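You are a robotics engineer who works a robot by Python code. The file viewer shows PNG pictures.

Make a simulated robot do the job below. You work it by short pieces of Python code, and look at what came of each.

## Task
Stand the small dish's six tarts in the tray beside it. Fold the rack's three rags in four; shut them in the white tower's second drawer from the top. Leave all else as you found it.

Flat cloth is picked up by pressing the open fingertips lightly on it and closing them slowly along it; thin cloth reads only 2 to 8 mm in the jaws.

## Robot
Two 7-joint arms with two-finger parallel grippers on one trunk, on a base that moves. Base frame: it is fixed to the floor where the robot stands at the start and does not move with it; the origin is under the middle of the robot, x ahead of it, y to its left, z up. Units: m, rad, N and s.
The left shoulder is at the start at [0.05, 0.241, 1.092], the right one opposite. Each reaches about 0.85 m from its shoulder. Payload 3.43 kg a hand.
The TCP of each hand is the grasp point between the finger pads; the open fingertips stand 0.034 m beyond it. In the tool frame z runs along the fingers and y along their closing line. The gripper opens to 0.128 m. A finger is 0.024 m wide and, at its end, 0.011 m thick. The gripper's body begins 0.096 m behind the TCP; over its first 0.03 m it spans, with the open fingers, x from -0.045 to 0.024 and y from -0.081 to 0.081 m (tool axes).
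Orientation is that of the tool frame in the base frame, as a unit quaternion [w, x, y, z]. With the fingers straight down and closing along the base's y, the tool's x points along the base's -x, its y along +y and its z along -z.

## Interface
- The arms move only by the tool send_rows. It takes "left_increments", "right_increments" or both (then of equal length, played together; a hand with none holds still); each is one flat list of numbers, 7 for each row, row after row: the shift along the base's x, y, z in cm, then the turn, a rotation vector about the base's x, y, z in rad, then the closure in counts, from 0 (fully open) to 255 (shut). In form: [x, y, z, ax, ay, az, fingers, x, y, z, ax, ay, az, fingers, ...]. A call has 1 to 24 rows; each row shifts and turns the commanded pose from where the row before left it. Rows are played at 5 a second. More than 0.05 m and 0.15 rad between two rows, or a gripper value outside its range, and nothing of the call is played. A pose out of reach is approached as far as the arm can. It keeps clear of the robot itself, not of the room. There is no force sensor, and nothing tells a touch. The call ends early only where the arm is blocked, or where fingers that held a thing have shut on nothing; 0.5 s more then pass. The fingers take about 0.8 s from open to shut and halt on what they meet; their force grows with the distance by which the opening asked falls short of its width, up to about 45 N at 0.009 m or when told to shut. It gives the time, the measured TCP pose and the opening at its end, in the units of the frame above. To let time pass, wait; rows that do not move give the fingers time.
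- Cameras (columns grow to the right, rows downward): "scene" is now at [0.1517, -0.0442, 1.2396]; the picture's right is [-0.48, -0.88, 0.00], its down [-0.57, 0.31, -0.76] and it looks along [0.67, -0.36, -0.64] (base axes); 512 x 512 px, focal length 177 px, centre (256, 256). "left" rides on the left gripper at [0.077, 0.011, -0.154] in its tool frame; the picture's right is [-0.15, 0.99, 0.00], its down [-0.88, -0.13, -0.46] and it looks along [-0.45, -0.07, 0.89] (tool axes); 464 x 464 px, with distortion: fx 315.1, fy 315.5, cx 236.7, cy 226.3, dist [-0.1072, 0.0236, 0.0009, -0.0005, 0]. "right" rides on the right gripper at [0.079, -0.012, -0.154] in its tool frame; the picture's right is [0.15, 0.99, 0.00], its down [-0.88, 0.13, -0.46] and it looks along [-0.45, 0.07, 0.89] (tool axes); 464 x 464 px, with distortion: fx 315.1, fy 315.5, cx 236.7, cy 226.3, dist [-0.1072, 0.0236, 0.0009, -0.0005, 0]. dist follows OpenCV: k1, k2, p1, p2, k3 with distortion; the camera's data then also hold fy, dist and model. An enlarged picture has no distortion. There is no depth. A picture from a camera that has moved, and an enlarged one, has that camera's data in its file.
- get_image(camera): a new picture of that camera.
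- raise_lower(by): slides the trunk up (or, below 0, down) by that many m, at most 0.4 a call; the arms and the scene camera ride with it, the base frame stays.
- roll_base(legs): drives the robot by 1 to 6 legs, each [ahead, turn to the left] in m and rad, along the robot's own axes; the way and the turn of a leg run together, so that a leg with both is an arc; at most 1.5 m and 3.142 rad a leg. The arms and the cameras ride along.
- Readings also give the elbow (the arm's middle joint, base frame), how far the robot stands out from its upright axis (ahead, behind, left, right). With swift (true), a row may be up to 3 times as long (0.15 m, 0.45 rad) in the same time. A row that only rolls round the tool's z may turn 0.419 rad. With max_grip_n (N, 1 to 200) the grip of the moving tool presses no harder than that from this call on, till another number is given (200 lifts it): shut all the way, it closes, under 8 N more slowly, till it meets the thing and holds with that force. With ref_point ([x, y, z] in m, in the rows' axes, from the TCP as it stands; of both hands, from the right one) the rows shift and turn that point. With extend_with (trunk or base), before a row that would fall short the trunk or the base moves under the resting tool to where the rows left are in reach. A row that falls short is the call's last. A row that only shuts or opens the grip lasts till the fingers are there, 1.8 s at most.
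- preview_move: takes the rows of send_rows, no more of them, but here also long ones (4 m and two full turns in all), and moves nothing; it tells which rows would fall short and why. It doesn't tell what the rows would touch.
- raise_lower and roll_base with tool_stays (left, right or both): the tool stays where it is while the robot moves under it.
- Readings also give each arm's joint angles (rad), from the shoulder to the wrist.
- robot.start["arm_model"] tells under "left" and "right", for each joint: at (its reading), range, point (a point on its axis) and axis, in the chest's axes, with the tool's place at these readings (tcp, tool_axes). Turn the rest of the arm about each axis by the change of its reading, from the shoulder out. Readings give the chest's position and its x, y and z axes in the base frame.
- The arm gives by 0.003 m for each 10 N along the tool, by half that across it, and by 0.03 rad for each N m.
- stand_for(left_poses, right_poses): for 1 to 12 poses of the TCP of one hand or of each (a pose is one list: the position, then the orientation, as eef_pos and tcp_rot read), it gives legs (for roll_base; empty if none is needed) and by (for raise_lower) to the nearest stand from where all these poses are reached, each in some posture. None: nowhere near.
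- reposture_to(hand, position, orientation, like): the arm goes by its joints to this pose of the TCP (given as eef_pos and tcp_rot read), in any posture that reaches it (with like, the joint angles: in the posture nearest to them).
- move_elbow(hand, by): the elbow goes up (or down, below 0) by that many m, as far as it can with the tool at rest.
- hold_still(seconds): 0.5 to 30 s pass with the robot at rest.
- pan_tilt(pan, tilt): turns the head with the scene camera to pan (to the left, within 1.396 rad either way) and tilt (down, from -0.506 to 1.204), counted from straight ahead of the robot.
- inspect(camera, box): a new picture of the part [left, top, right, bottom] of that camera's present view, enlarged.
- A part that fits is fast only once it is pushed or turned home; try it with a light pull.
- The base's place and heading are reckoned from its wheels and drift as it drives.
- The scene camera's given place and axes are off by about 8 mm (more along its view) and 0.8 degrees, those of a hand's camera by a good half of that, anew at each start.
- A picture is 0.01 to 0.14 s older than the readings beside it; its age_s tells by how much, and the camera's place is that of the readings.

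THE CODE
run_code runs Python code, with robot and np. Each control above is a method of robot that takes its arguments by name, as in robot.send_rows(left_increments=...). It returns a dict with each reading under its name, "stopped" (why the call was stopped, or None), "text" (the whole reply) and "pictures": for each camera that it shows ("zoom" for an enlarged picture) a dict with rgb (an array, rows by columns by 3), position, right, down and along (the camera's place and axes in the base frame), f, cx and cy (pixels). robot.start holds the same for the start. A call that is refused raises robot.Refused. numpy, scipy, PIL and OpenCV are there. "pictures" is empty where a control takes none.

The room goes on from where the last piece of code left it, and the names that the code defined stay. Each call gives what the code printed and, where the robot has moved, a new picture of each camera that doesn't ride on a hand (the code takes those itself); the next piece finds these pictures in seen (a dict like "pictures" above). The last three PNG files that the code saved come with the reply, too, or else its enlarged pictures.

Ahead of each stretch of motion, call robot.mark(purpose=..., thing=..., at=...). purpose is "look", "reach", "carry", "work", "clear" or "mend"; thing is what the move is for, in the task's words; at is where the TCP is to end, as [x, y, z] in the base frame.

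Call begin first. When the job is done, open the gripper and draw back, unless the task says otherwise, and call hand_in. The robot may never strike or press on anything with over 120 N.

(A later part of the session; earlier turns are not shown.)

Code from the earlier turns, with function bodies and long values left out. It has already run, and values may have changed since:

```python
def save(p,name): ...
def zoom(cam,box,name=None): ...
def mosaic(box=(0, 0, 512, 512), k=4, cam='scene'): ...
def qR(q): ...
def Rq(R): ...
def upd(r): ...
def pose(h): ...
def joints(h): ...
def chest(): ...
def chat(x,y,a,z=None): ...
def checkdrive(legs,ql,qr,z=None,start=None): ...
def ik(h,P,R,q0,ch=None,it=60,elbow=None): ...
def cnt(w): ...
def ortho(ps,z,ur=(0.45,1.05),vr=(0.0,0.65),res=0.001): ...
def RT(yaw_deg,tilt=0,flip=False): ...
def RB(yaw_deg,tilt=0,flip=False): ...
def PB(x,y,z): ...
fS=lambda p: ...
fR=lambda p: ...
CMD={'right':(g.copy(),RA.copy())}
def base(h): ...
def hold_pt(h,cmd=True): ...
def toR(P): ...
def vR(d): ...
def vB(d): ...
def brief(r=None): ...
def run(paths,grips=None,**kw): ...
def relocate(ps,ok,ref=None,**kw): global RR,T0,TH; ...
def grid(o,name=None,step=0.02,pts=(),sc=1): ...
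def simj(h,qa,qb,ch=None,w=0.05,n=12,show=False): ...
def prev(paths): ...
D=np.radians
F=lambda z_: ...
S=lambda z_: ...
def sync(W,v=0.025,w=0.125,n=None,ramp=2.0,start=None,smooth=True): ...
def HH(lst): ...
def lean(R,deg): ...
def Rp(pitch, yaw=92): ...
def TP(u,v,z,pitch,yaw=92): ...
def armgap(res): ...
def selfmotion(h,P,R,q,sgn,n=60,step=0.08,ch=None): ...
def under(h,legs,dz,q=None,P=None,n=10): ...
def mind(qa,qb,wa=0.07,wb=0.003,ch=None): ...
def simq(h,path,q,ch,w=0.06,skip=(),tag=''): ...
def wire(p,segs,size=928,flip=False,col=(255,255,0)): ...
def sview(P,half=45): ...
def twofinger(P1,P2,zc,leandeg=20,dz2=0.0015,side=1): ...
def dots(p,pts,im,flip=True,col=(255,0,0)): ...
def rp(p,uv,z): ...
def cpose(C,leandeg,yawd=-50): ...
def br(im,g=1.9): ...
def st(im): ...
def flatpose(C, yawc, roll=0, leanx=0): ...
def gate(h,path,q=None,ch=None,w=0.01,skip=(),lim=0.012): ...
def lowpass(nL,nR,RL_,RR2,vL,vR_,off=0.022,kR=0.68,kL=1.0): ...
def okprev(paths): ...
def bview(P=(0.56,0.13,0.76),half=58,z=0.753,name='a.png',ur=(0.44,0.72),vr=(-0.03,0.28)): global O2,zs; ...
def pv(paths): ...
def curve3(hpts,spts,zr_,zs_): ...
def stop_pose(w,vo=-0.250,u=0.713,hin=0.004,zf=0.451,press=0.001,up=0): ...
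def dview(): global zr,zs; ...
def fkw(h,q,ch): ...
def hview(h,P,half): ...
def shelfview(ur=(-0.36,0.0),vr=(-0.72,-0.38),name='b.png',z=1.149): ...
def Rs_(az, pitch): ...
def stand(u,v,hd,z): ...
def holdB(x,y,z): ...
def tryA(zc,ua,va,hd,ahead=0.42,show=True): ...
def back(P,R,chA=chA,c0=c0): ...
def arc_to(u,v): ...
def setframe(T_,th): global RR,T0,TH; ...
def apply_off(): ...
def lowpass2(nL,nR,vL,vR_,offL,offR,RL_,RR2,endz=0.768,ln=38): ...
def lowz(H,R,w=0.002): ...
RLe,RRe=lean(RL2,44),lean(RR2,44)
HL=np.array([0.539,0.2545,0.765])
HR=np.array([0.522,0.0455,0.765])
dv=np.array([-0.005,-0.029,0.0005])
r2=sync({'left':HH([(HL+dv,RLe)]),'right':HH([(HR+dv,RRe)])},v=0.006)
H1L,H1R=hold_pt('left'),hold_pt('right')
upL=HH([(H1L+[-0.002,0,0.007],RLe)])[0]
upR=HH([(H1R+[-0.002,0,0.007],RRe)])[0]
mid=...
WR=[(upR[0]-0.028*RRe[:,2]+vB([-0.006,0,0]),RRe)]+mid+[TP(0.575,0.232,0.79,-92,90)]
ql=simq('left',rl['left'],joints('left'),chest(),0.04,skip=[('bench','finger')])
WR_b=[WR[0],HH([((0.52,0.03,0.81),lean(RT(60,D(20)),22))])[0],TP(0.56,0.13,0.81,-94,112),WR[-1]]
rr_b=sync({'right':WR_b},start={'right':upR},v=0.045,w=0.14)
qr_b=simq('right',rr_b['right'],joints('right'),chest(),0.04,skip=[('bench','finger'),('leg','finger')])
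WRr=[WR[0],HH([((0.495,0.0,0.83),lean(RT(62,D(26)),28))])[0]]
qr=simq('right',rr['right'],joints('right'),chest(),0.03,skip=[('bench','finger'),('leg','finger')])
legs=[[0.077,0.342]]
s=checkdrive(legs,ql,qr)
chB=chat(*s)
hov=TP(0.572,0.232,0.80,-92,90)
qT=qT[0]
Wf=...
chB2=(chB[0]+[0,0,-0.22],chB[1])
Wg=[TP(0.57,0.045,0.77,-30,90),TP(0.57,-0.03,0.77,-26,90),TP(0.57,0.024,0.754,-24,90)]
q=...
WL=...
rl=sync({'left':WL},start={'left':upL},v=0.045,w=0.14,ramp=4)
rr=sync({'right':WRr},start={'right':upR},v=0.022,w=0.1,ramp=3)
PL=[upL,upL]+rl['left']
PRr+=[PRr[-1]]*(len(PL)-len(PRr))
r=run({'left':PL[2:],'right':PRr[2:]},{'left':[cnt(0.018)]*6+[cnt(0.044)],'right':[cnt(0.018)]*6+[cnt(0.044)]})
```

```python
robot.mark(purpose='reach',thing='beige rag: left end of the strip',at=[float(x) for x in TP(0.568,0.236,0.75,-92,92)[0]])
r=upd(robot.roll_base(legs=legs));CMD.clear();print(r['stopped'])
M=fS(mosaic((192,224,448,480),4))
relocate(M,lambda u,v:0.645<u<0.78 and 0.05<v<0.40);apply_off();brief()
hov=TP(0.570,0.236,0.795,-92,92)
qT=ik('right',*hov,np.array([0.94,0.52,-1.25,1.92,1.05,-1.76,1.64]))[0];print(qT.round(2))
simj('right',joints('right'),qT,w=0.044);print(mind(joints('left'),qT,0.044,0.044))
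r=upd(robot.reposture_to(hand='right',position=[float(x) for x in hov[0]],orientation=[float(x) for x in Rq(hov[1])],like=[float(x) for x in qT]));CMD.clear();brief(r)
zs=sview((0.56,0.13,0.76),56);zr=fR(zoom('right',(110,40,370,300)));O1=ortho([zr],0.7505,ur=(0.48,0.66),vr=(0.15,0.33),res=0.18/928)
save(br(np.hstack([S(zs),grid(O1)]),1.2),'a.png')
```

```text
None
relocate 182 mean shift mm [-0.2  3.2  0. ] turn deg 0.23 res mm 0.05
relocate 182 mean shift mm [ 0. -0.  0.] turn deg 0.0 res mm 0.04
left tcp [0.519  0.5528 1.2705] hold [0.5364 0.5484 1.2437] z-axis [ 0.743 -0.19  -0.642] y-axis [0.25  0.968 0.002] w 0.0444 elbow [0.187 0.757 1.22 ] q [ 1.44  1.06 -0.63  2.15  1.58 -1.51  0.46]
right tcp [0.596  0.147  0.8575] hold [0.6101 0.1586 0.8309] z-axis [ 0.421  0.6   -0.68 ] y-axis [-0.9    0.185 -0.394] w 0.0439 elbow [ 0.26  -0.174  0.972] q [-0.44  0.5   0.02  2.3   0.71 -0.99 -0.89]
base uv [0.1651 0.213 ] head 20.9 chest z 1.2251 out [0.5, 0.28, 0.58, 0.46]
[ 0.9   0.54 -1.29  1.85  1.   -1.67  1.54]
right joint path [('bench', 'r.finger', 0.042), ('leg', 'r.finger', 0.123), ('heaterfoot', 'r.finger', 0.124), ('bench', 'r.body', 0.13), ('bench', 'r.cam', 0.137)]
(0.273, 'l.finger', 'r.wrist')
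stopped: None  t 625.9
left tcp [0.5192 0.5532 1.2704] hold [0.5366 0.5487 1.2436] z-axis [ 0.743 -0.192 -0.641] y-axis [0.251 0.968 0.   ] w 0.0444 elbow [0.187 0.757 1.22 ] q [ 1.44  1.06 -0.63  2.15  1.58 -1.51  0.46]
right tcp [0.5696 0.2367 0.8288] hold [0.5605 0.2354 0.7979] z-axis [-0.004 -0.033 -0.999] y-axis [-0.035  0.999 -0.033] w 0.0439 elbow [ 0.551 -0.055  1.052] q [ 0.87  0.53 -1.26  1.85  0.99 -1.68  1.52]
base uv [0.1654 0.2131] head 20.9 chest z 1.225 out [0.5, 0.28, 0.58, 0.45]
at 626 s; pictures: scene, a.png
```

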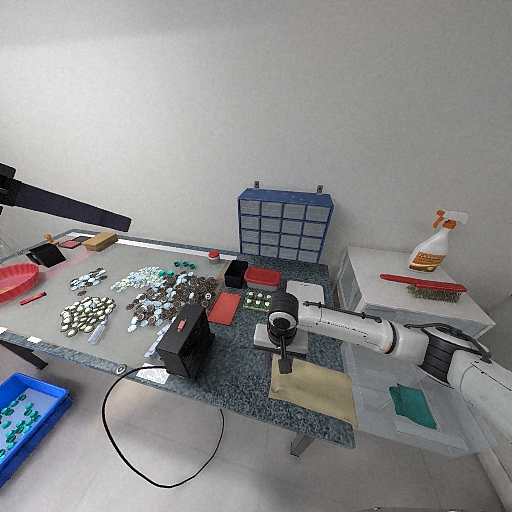

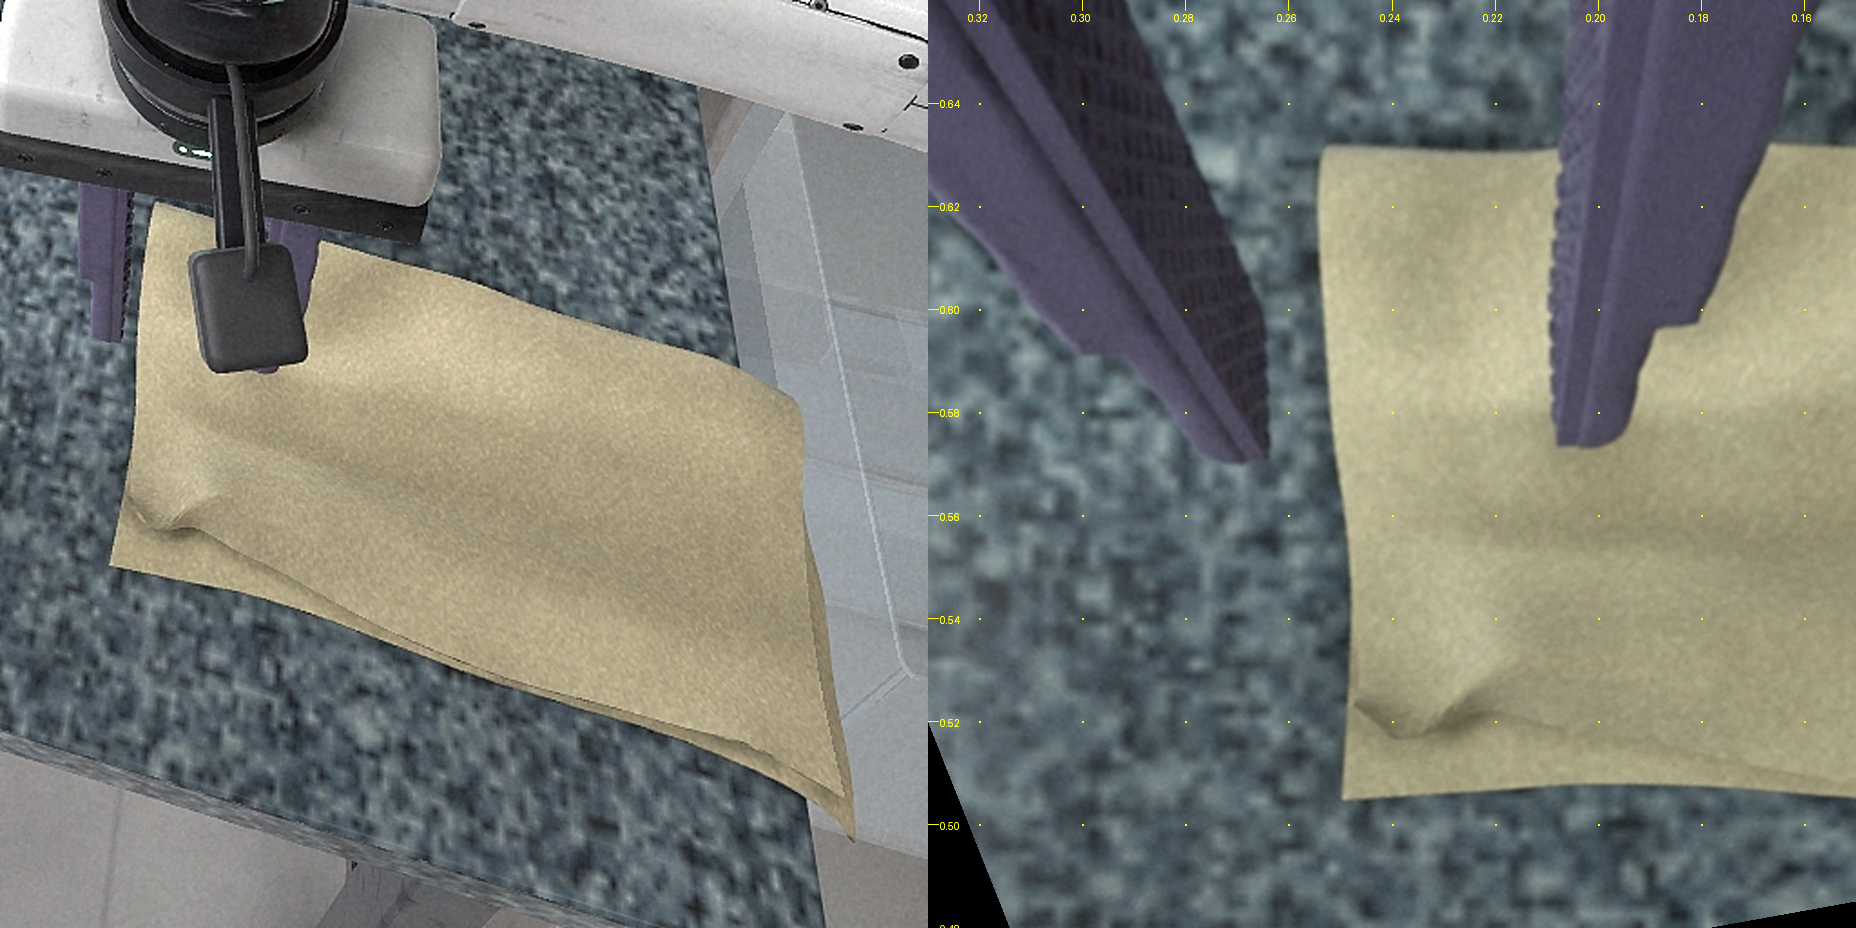

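```python
u0=0.568;vi=0.2175;yw=93
def SW(w,z=0.7478,hin=0.0009): 
    return TP(u0-0.05*(w/2-0.02),vi+w/2,z,-90-np.degrees(np.arcsin(hin/(w+0.008)))-0.3,yw)
P=[SW(0.04,0.78),SW(0.04,0.763),SW(0.04,0.753),SW(0.04)]
r=run({'right':P},{'right':cnt(0.040)},max_grip_n=14);print((vR(pose('right')[0]-CMD['right'][0])*1000).round(2))
r=run({'right':[SW(0.04),SW(0.034),SW(0.027),SW(0.020)]},{'right':[cnt(0.034),cnt(0.027),cnt(0.020),cnt(0.020)]});print(r['right_width'],(vR(pose('right')[0]-CMD['right'][0])*1000).round(2))
zr=fR(zoom('right',(150,90,330,270)));zs=sview((0.56,0.22,0.76),22)
save(br(np.hstack([S(zs),F(zr)]),1.2),'b.png')
```

```text
right off by mm [0.  0.8 2.5]
[0.05 0.77 2.51]
right off by mm [0.  0.8 2.7]
0.018 [0.03 0.77 2.72]
at 629 s; pictures: scene, b.png
```

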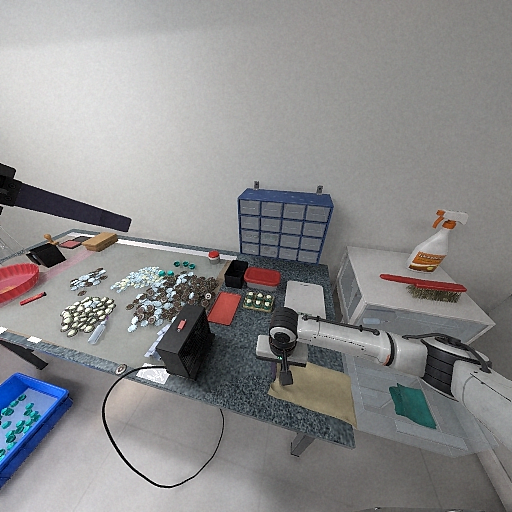

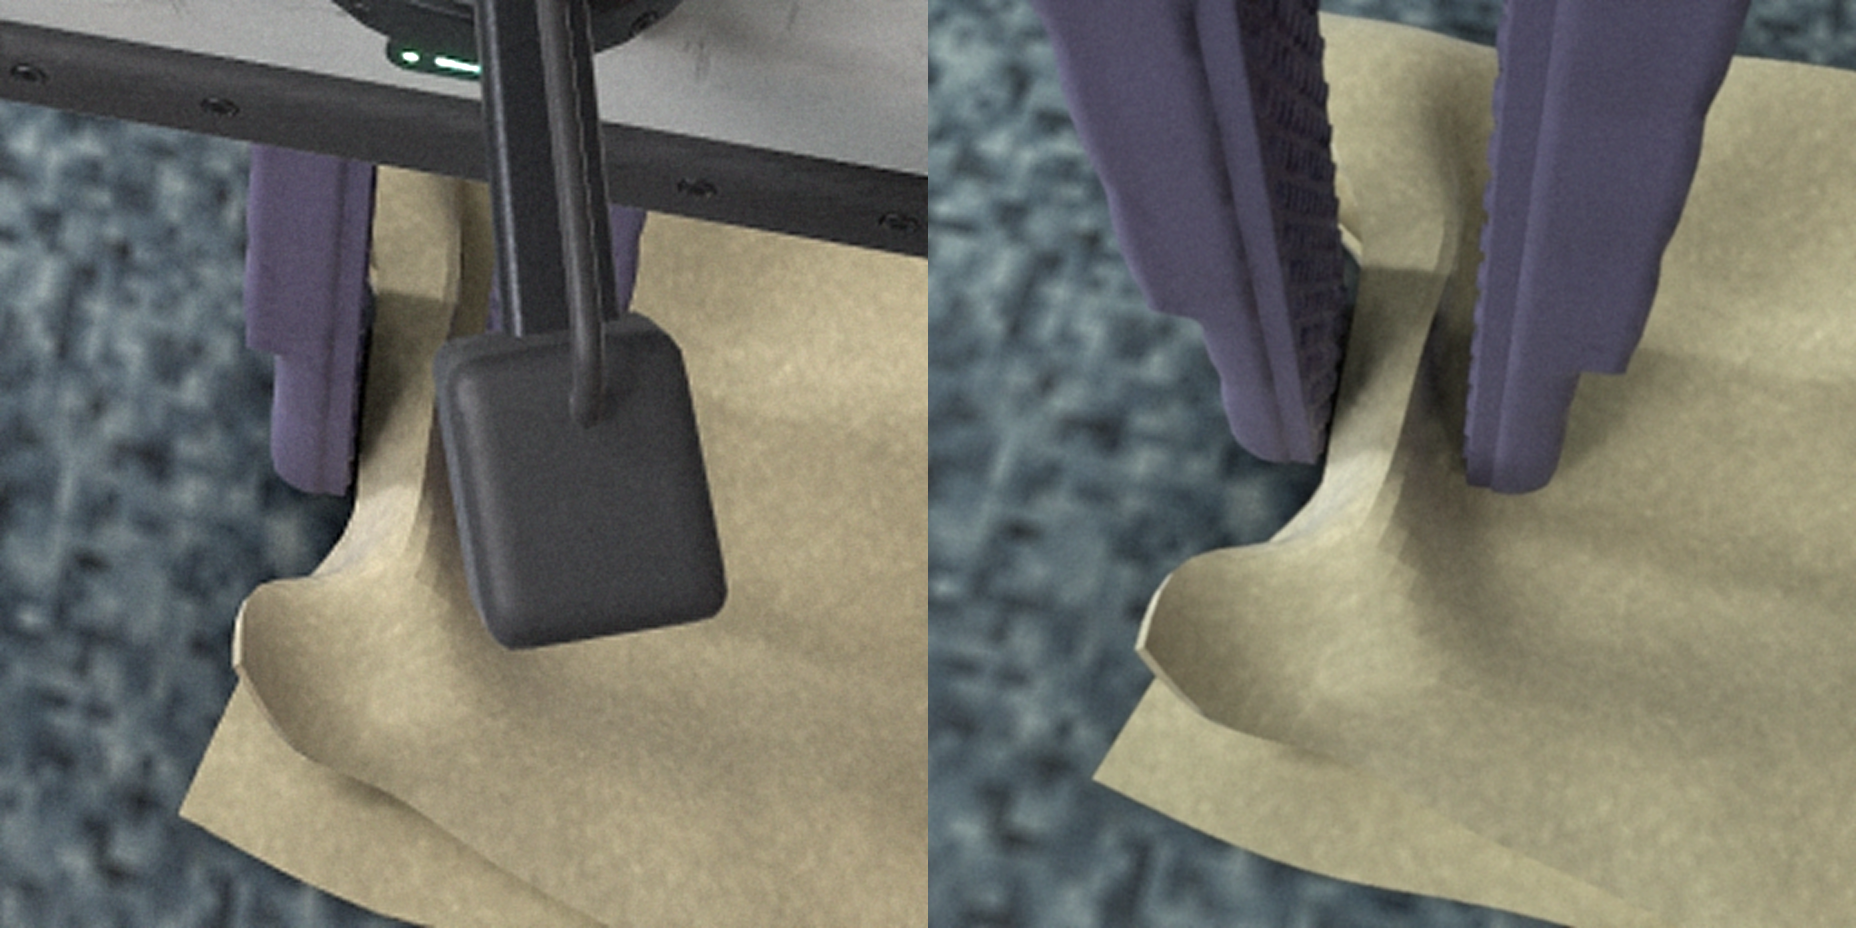

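```python
P2=[TP(u0,0.2255,0.748,-92.8,yw),TP(u0,0.2232,0.748,-93,yw),TP(u0,0.221,0.7485,-93,yw),TP(u0,0.221,0.7485,-93,yw)]
r=run({'right':P2},{'right':[cnt(0.013),255,255,255]},max_grip_n=14);print(r['right_width'],r['stopped'])
if r['right_width']>0.006:
    r=run({'right':[base('right')]},{'right':255});print(r['right_width'])
za=fR(zoom('right',(160,110,320,270)))
Wall=[TP(u0,0.218,0.768,-91,yw),TP(u0,0.205,0.795,-88,92.5)]
robot.mark(purpose='work',thing='beige rag: second fold',at=[float(x) for x in TP(0.562,0.04,0.768,-30,90)[0]])
if 0.002<r['right_width']<0.008:
    r=run(sync({'right':Wall},v=0.012,w=0.11));print(r['right_width'],r['stopped'])
zs=sview((0.56,0.17,0.77),36);zr=fR(zoom('right',(130,60,350,280)))
save(br(np.hstack([S(zs),F(zr)]),1.2),'a.png');save(F(za),'b.png')
```

```text
right off by mm [-0.1  1.4  2.3]
0.0054 None
0.0041 None
at 632 s; pictures: scene, a.png, b.png
```

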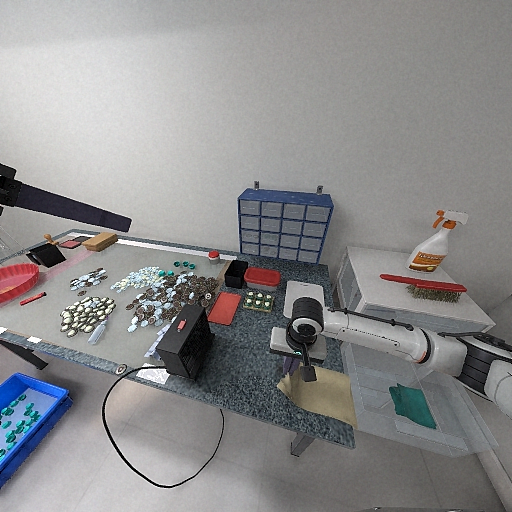

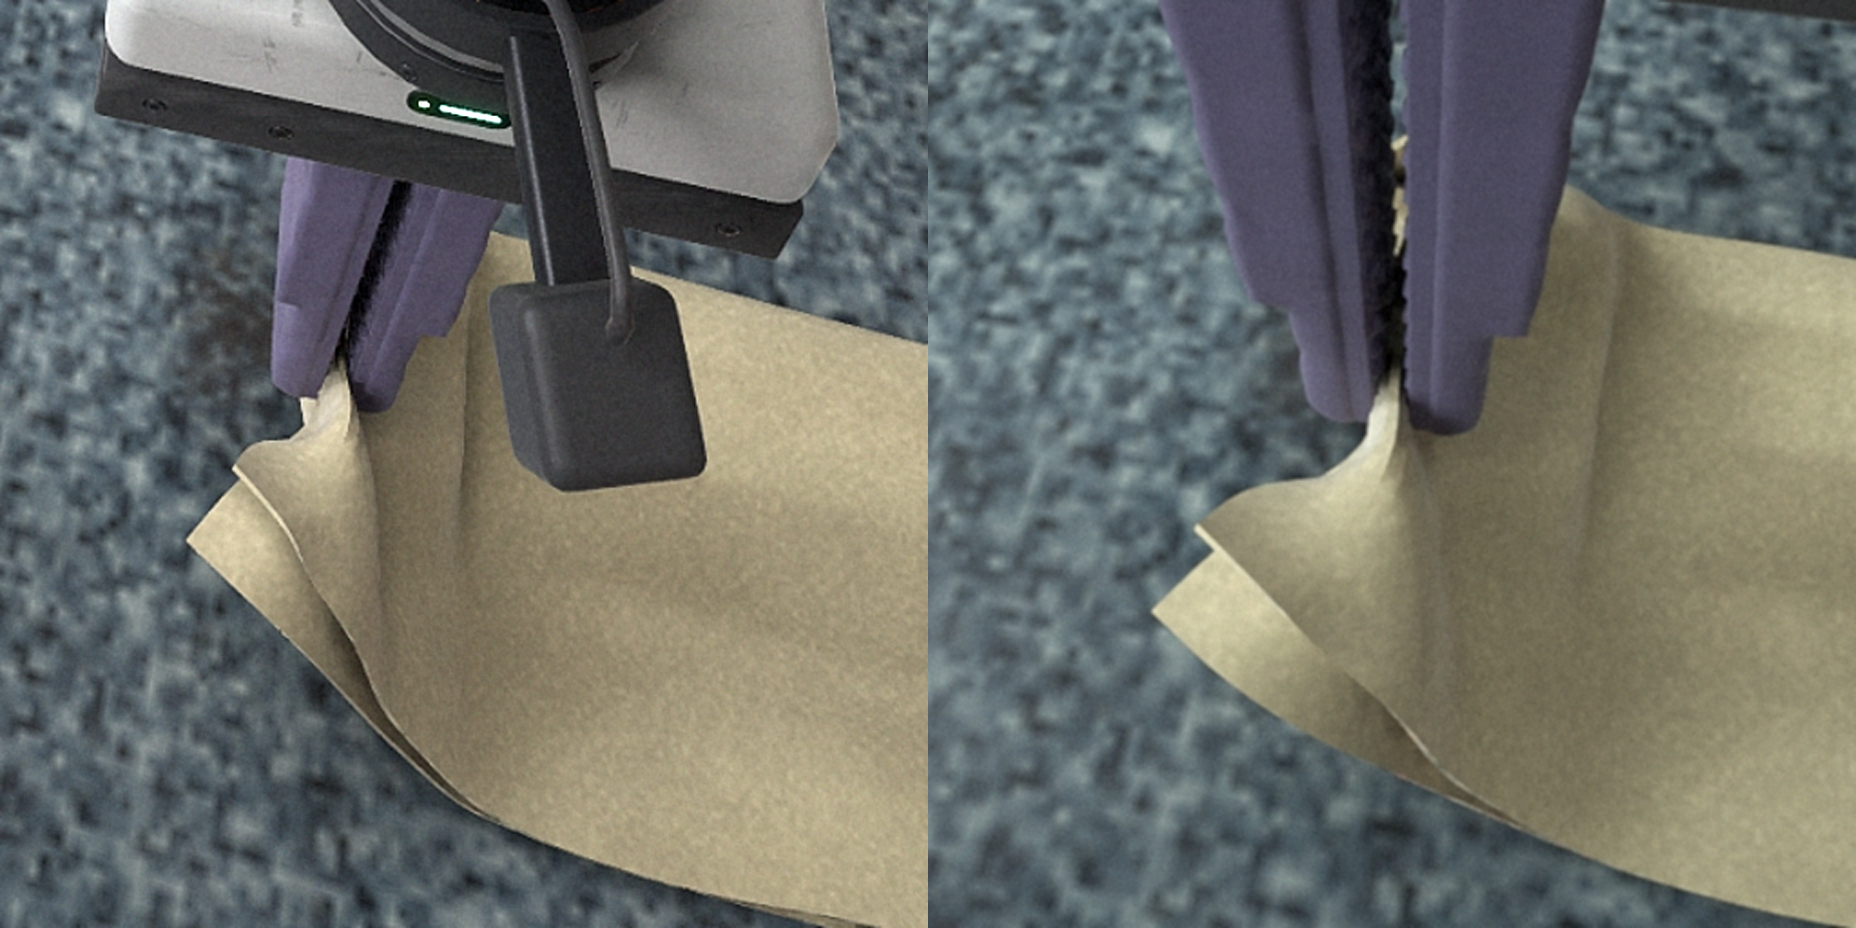

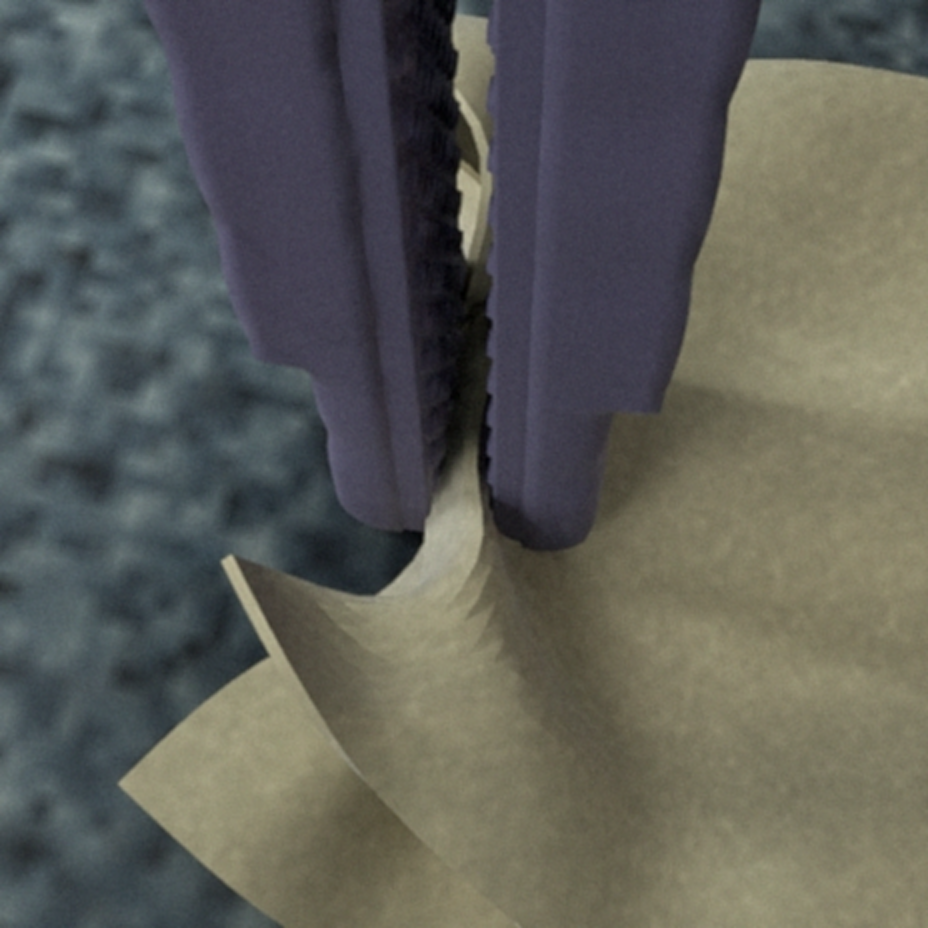

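```python
import linecache
def src(name):
    f=globals()[name];c=f.__code__
    L=linecache.cache[c.co_filename][2]
    i=c.co_firstlineno-1;out=[L[i]];i+=1
    while i<len(L) and (L[i].startswith(' ') or L[i].strip()==''): out.append(L[i]);i+=1
    return ''.join(out)
for n in ['run','sync','TP','gate','okprev','prev','bview','sview','hview','brief','simq','simj','HH','lean','RT','tcp_hold','hold_pt','lowpass2','lowz','dview','shelfview','T','sp','hp','onz','ortho','grid','relocate','apply_off','checkdrive','stop_pose','hands','span','pinch','tcp_pad','curve3']:
    try: print(src(n))
    except Exception as e: print(n,'ERR',e)
```

```text
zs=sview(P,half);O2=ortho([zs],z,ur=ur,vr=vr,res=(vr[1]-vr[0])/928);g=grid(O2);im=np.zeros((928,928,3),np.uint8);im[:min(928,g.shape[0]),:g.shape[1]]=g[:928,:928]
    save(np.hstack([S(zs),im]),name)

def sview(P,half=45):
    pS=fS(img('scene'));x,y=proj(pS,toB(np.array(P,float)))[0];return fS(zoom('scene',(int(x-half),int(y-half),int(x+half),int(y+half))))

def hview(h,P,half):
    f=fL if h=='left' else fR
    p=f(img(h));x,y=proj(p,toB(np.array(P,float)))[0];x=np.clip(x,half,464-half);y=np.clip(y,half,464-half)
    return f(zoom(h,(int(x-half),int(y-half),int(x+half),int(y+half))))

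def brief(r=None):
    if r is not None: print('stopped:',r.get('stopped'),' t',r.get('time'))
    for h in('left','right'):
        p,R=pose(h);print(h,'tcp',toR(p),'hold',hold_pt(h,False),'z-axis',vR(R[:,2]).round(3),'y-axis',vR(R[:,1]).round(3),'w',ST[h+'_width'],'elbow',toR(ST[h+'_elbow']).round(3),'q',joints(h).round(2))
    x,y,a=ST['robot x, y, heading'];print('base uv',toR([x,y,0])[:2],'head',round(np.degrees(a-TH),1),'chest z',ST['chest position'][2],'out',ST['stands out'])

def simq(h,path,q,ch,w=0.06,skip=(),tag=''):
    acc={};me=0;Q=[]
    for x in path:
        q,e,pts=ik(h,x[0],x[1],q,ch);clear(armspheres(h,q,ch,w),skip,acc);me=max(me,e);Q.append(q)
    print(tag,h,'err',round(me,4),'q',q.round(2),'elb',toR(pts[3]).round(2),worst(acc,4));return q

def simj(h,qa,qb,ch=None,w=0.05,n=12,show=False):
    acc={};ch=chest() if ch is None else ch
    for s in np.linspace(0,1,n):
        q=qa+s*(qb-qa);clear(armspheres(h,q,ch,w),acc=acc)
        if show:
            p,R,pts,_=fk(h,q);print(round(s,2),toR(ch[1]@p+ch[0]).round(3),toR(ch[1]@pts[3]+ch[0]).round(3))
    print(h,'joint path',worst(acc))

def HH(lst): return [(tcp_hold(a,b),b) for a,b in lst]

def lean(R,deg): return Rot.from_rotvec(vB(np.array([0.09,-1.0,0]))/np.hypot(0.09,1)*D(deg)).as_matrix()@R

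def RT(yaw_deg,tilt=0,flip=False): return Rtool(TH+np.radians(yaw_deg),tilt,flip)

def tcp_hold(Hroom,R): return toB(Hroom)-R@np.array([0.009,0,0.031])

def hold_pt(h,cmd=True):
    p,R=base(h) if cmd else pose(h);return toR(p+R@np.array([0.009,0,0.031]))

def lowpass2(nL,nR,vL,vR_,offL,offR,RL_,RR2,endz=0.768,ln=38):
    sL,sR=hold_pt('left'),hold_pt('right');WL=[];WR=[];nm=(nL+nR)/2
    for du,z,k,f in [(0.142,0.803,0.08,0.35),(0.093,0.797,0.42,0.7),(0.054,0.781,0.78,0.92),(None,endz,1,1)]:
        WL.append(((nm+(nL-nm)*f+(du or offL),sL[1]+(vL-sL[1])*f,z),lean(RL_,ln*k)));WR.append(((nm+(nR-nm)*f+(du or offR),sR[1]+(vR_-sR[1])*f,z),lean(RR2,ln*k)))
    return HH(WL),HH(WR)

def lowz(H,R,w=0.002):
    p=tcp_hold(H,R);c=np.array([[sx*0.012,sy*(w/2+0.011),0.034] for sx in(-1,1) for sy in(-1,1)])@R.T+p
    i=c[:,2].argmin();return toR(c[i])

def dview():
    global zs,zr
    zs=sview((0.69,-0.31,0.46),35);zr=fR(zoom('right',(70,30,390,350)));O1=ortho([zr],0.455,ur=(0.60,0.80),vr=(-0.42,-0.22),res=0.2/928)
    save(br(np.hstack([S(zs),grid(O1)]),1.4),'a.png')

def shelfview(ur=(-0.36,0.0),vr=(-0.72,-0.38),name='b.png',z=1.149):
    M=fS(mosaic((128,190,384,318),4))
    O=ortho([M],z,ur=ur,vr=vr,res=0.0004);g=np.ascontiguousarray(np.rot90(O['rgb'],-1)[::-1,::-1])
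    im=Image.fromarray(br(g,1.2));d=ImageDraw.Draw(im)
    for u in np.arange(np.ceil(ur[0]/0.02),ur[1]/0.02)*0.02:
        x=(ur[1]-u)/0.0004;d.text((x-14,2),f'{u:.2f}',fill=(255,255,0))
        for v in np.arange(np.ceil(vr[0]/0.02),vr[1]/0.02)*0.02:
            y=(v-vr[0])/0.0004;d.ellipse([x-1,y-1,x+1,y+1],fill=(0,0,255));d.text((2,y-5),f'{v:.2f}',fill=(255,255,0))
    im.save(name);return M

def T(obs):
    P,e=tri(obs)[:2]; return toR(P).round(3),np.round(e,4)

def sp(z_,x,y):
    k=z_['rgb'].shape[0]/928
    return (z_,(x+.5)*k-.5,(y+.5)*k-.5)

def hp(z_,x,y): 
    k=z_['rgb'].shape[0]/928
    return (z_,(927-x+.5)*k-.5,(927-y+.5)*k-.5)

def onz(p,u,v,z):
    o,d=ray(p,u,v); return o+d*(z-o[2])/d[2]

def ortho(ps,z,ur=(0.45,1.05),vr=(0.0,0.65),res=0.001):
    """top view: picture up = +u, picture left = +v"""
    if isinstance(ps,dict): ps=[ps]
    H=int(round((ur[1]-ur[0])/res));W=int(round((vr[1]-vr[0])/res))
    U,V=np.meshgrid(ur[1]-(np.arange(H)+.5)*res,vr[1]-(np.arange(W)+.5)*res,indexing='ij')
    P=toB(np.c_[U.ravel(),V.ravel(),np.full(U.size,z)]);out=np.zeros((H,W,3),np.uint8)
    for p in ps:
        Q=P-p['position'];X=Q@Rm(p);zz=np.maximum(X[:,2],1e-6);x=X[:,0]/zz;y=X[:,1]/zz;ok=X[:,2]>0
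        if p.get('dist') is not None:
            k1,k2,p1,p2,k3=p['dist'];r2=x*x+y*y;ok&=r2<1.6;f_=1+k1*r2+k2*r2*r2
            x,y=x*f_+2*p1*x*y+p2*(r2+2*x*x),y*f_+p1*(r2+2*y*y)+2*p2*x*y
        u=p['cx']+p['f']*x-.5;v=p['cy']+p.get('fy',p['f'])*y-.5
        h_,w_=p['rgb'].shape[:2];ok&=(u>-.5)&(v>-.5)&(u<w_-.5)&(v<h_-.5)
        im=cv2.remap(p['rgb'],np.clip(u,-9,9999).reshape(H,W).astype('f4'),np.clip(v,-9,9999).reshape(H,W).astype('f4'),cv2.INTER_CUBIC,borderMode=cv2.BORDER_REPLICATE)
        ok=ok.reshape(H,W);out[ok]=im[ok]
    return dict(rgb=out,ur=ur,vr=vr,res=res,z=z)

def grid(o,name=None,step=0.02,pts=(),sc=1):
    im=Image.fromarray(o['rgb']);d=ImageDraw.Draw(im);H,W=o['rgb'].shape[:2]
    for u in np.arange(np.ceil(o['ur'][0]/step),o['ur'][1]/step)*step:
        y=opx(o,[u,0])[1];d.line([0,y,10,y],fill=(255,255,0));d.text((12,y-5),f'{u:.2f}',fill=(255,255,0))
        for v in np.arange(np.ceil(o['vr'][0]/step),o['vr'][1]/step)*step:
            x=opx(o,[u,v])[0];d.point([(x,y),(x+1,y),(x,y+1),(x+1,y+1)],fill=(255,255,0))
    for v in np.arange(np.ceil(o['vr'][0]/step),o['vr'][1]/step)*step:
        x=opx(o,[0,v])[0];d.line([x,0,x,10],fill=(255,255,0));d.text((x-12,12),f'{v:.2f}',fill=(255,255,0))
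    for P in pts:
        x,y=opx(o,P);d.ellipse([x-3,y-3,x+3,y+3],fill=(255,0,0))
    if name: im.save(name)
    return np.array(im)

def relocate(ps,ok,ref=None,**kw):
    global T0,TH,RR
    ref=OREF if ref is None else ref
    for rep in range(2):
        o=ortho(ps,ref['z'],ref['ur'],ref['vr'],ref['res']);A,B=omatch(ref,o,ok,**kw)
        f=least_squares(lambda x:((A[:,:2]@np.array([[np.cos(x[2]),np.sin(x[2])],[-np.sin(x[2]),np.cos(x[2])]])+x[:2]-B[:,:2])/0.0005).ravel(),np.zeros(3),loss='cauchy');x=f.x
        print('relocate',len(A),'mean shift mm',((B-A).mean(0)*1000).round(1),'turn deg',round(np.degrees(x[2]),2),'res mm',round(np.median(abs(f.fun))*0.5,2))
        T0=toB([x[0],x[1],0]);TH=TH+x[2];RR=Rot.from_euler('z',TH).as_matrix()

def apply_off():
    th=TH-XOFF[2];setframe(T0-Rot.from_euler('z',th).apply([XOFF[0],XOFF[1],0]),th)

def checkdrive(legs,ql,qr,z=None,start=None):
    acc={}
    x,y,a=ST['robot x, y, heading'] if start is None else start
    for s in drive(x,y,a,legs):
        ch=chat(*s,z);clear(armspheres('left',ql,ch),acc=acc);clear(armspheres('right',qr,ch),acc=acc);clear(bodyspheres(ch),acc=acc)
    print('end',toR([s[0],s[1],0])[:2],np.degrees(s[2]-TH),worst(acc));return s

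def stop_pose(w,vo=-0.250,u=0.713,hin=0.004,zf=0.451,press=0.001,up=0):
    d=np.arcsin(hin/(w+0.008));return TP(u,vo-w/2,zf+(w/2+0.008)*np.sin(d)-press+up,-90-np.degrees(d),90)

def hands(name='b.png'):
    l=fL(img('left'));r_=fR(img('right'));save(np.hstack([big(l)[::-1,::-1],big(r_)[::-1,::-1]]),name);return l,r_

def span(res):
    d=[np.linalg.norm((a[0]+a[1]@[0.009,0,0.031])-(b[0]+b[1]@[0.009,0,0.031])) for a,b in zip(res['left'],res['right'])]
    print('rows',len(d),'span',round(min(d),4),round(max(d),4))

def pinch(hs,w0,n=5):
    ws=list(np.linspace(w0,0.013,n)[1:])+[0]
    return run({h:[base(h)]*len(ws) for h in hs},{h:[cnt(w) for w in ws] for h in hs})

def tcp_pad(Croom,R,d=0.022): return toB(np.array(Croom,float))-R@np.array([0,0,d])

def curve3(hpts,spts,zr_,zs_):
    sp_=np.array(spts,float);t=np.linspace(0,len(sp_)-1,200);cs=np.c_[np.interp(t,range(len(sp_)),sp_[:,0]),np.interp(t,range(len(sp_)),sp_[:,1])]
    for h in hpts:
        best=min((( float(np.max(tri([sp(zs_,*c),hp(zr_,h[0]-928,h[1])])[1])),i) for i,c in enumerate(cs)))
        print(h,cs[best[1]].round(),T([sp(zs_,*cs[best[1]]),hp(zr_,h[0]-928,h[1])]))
at 632 s; pictures: none, as the robot has not moved
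```

```python
for n in ['run','sync','TP','gate','okprev','prev']:
    try: print(src(n))
    except Exception as e: print(n,'ERR',e)
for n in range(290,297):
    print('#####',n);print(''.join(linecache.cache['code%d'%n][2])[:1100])
brief()
```

```text
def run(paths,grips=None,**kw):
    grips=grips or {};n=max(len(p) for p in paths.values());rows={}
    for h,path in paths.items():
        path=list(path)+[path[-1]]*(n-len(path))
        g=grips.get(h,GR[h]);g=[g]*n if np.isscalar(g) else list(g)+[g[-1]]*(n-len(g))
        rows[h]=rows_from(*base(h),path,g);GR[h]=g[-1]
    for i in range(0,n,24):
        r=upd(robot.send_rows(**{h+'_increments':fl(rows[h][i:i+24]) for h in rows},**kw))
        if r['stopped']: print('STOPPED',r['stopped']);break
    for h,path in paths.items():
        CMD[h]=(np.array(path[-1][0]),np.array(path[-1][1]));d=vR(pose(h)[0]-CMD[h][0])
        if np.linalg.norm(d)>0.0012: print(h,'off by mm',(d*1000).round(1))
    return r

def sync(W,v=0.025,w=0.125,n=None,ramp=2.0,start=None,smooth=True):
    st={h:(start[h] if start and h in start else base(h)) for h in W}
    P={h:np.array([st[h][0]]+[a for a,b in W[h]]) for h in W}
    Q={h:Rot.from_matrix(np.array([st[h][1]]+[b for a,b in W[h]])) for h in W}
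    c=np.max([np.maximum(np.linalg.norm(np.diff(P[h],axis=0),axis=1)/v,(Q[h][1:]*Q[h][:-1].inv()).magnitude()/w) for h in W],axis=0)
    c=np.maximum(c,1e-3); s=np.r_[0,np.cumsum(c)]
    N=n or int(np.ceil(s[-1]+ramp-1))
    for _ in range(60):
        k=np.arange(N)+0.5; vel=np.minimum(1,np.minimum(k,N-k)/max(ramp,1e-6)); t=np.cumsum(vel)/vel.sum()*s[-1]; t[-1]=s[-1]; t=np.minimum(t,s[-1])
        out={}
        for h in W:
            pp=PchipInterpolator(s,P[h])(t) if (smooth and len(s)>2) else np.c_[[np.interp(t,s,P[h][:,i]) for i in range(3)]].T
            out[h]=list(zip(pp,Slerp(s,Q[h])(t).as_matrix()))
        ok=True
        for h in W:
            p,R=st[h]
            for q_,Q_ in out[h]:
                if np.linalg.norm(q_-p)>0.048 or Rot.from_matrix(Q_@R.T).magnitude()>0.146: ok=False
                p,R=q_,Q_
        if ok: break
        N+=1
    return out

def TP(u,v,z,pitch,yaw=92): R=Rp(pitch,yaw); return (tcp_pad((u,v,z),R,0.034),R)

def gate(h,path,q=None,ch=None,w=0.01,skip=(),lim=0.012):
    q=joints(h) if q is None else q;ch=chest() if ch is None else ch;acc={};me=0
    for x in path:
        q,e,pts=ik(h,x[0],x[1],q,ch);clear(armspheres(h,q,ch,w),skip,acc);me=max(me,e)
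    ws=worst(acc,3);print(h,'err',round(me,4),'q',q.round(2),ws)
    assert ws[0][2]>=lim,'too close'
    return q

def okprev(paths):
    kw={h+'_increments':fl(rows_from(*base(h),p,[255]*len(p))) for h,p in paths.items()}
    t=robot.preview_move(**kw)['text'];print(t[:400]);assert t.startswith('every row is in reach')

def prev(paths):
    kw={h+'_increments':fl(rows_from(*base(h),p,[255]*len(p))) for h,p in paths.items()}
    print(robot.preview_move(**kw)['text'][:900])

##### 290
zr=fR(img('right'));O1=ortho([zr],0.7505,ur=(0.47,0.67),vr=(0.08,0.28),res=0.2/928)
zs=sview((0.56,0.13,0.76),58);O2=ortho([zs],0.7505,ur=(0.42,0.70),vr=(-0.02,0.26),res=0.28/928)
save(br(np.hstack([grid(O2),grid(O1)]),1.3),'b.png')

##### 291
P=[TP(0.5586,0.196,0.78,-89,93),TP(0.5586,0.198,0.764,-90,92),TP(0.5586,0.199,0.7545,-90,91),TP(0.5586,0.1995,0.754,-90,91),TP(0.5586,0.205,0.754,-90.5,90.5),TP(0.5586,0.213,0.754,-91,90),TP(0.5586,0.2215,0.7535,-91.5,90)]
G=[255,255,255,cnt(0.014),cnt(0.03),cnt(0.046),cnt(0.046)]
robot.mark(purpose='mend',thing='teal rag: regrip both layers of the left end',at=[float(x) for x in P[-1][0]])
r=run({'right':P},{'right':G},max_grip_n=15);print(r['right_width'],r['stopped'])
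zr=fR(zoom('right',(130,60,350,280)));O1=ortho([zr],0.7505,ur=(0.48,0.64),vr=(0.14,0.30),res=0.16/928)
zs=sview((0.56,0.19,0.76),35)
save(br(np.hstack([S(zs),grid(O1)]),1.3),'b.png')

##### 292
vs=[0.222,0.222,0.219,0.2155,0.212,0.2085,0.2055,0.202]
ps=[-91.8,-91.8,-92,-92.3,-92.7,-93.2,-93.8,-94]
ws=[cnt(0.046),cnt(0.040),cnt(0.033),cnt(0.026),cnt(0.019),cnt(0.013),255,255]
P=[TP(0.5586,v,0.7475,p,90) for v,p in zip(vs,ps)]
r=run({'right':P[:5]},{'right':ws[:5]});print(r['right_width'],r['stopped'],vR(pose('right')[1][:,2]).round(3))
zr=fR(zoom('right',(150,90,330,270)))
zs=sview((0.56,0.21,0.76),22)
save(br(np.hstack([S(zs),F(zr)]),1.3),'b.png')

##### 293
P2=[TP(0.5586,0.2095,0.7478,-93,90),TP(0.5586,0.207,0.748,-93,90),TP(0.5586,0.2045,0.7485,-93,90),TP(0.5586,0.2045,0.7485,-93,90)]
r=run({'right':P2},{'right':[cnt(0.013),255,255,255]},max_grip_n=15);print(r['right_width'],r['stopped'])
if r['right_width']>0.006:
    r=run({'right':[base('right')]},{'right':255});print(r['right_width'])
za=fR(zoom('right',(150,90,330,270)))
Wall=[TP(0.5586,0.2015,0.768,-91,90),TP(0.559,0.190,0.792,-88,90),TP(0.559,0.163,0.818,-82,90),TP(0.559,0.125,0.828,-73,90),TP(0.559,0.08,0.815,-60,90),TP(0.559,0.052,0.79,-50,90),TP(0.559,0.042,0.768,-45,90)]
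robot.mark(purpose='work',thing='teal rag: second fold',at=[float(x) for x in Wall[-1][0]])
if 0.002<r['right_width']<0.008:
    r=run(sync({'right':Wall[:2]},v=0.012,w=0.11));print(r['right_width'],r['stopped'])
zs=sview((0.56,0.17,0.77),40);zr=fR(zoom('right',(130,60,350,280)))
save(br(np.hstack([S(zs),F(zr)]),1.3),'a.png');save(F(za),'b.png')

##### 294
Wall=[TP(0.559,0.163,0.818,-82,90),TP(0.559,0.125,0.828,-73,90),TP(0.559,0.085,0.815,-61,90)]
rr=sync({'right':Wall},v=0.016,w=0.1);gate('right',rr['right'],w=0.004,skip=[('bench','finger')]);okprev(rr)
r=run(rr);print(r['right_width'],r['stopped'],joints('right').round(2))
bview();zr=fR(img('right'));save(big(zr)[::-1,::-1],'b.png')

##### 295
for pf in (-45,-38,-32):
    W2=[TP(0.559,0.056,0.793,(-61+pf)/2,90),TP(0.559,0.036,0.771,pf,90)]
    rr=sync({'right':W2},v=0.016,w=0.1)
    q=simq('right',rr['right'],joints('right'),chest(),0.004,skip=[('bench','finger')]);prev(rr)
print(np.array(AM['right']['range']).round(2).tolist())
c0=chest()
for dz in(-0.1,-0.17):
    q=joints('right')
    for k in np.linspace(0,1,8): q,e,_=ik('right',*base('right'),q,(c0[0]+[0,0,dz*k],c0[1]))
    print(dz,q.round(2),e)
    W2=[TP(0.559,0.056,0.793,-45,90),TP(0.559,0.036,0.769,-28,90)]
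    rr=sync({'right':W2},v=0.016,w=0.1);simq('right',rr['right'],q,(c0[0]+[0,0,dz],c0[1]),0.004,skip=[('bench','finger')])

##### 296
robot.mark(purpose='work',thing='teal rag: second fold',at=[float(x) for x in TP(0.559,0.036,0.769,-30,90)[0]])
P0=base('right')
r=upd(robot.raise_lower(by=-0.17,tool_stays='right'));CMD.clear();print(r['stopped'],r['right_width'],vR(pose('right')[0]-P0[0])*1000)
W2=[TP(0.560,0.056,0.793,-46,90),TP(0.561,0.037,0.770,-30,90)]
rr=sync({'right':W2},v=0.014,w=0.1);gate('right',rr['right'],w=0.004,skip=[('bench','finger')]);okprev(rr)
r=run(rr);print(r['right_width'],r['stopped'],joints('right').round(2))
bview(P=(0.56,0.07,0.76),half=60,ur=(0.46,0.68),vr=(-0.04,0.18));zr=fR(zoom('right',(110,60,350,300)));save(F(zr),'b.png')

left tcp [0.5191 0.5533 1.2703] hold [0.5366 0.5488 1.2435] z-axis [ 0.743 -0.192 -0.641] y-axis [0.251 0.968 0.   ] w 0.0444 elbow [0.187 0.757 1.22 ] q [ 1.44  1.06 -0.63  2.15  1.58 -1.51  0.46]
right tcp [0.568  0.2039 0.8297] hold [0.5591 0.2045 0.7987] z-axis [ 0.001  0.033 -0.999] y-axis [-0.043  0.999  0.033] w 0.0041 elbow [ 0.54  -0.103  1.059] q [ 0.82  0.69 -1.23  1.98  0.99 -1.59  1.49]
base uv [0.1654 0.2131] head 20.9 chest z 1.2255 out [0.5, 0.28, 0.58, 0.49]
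at 632 s; pictures: none, as the robot has not moved
```

```python
Wall=[TP(0.567,0.172,0.822,-82,92),TP(0.565,0.13,0.833,-73,91),TP(0.563,0.09,0.818,-61,90)]
rr=sync({'right':Wall},v=0.016,w=0.1);gate('right',rr['right'],w=0.004,skip=[('bench','finger')]);okprev(rr)
r=run(rr);print(r['right_width'],r['stopped'],joints('right').round(2))
bview(P=(0.56,0.10,0.77),half=52,ur=(0.46,0.68),vr=(-0.03,0.19));zr=fR(zoom('right',(90,40,370,320)));save(F(zr),'b.png')
```

```text
right err 0.0 q [ 0.46  1.48 -1.08  2.18  1.45 -0.69  0.93] [('leg', 'r.finger', 0.092), ('post', 'r.fore', 0.109), ('post', 'r.upper', 0.109)]
every row is in reach
0.0041 None [ 0.45  1.48 -1.07  2.19  1.43 -0.69  0.95]
at 634 s; pictures: scene, a.png, b.png
```

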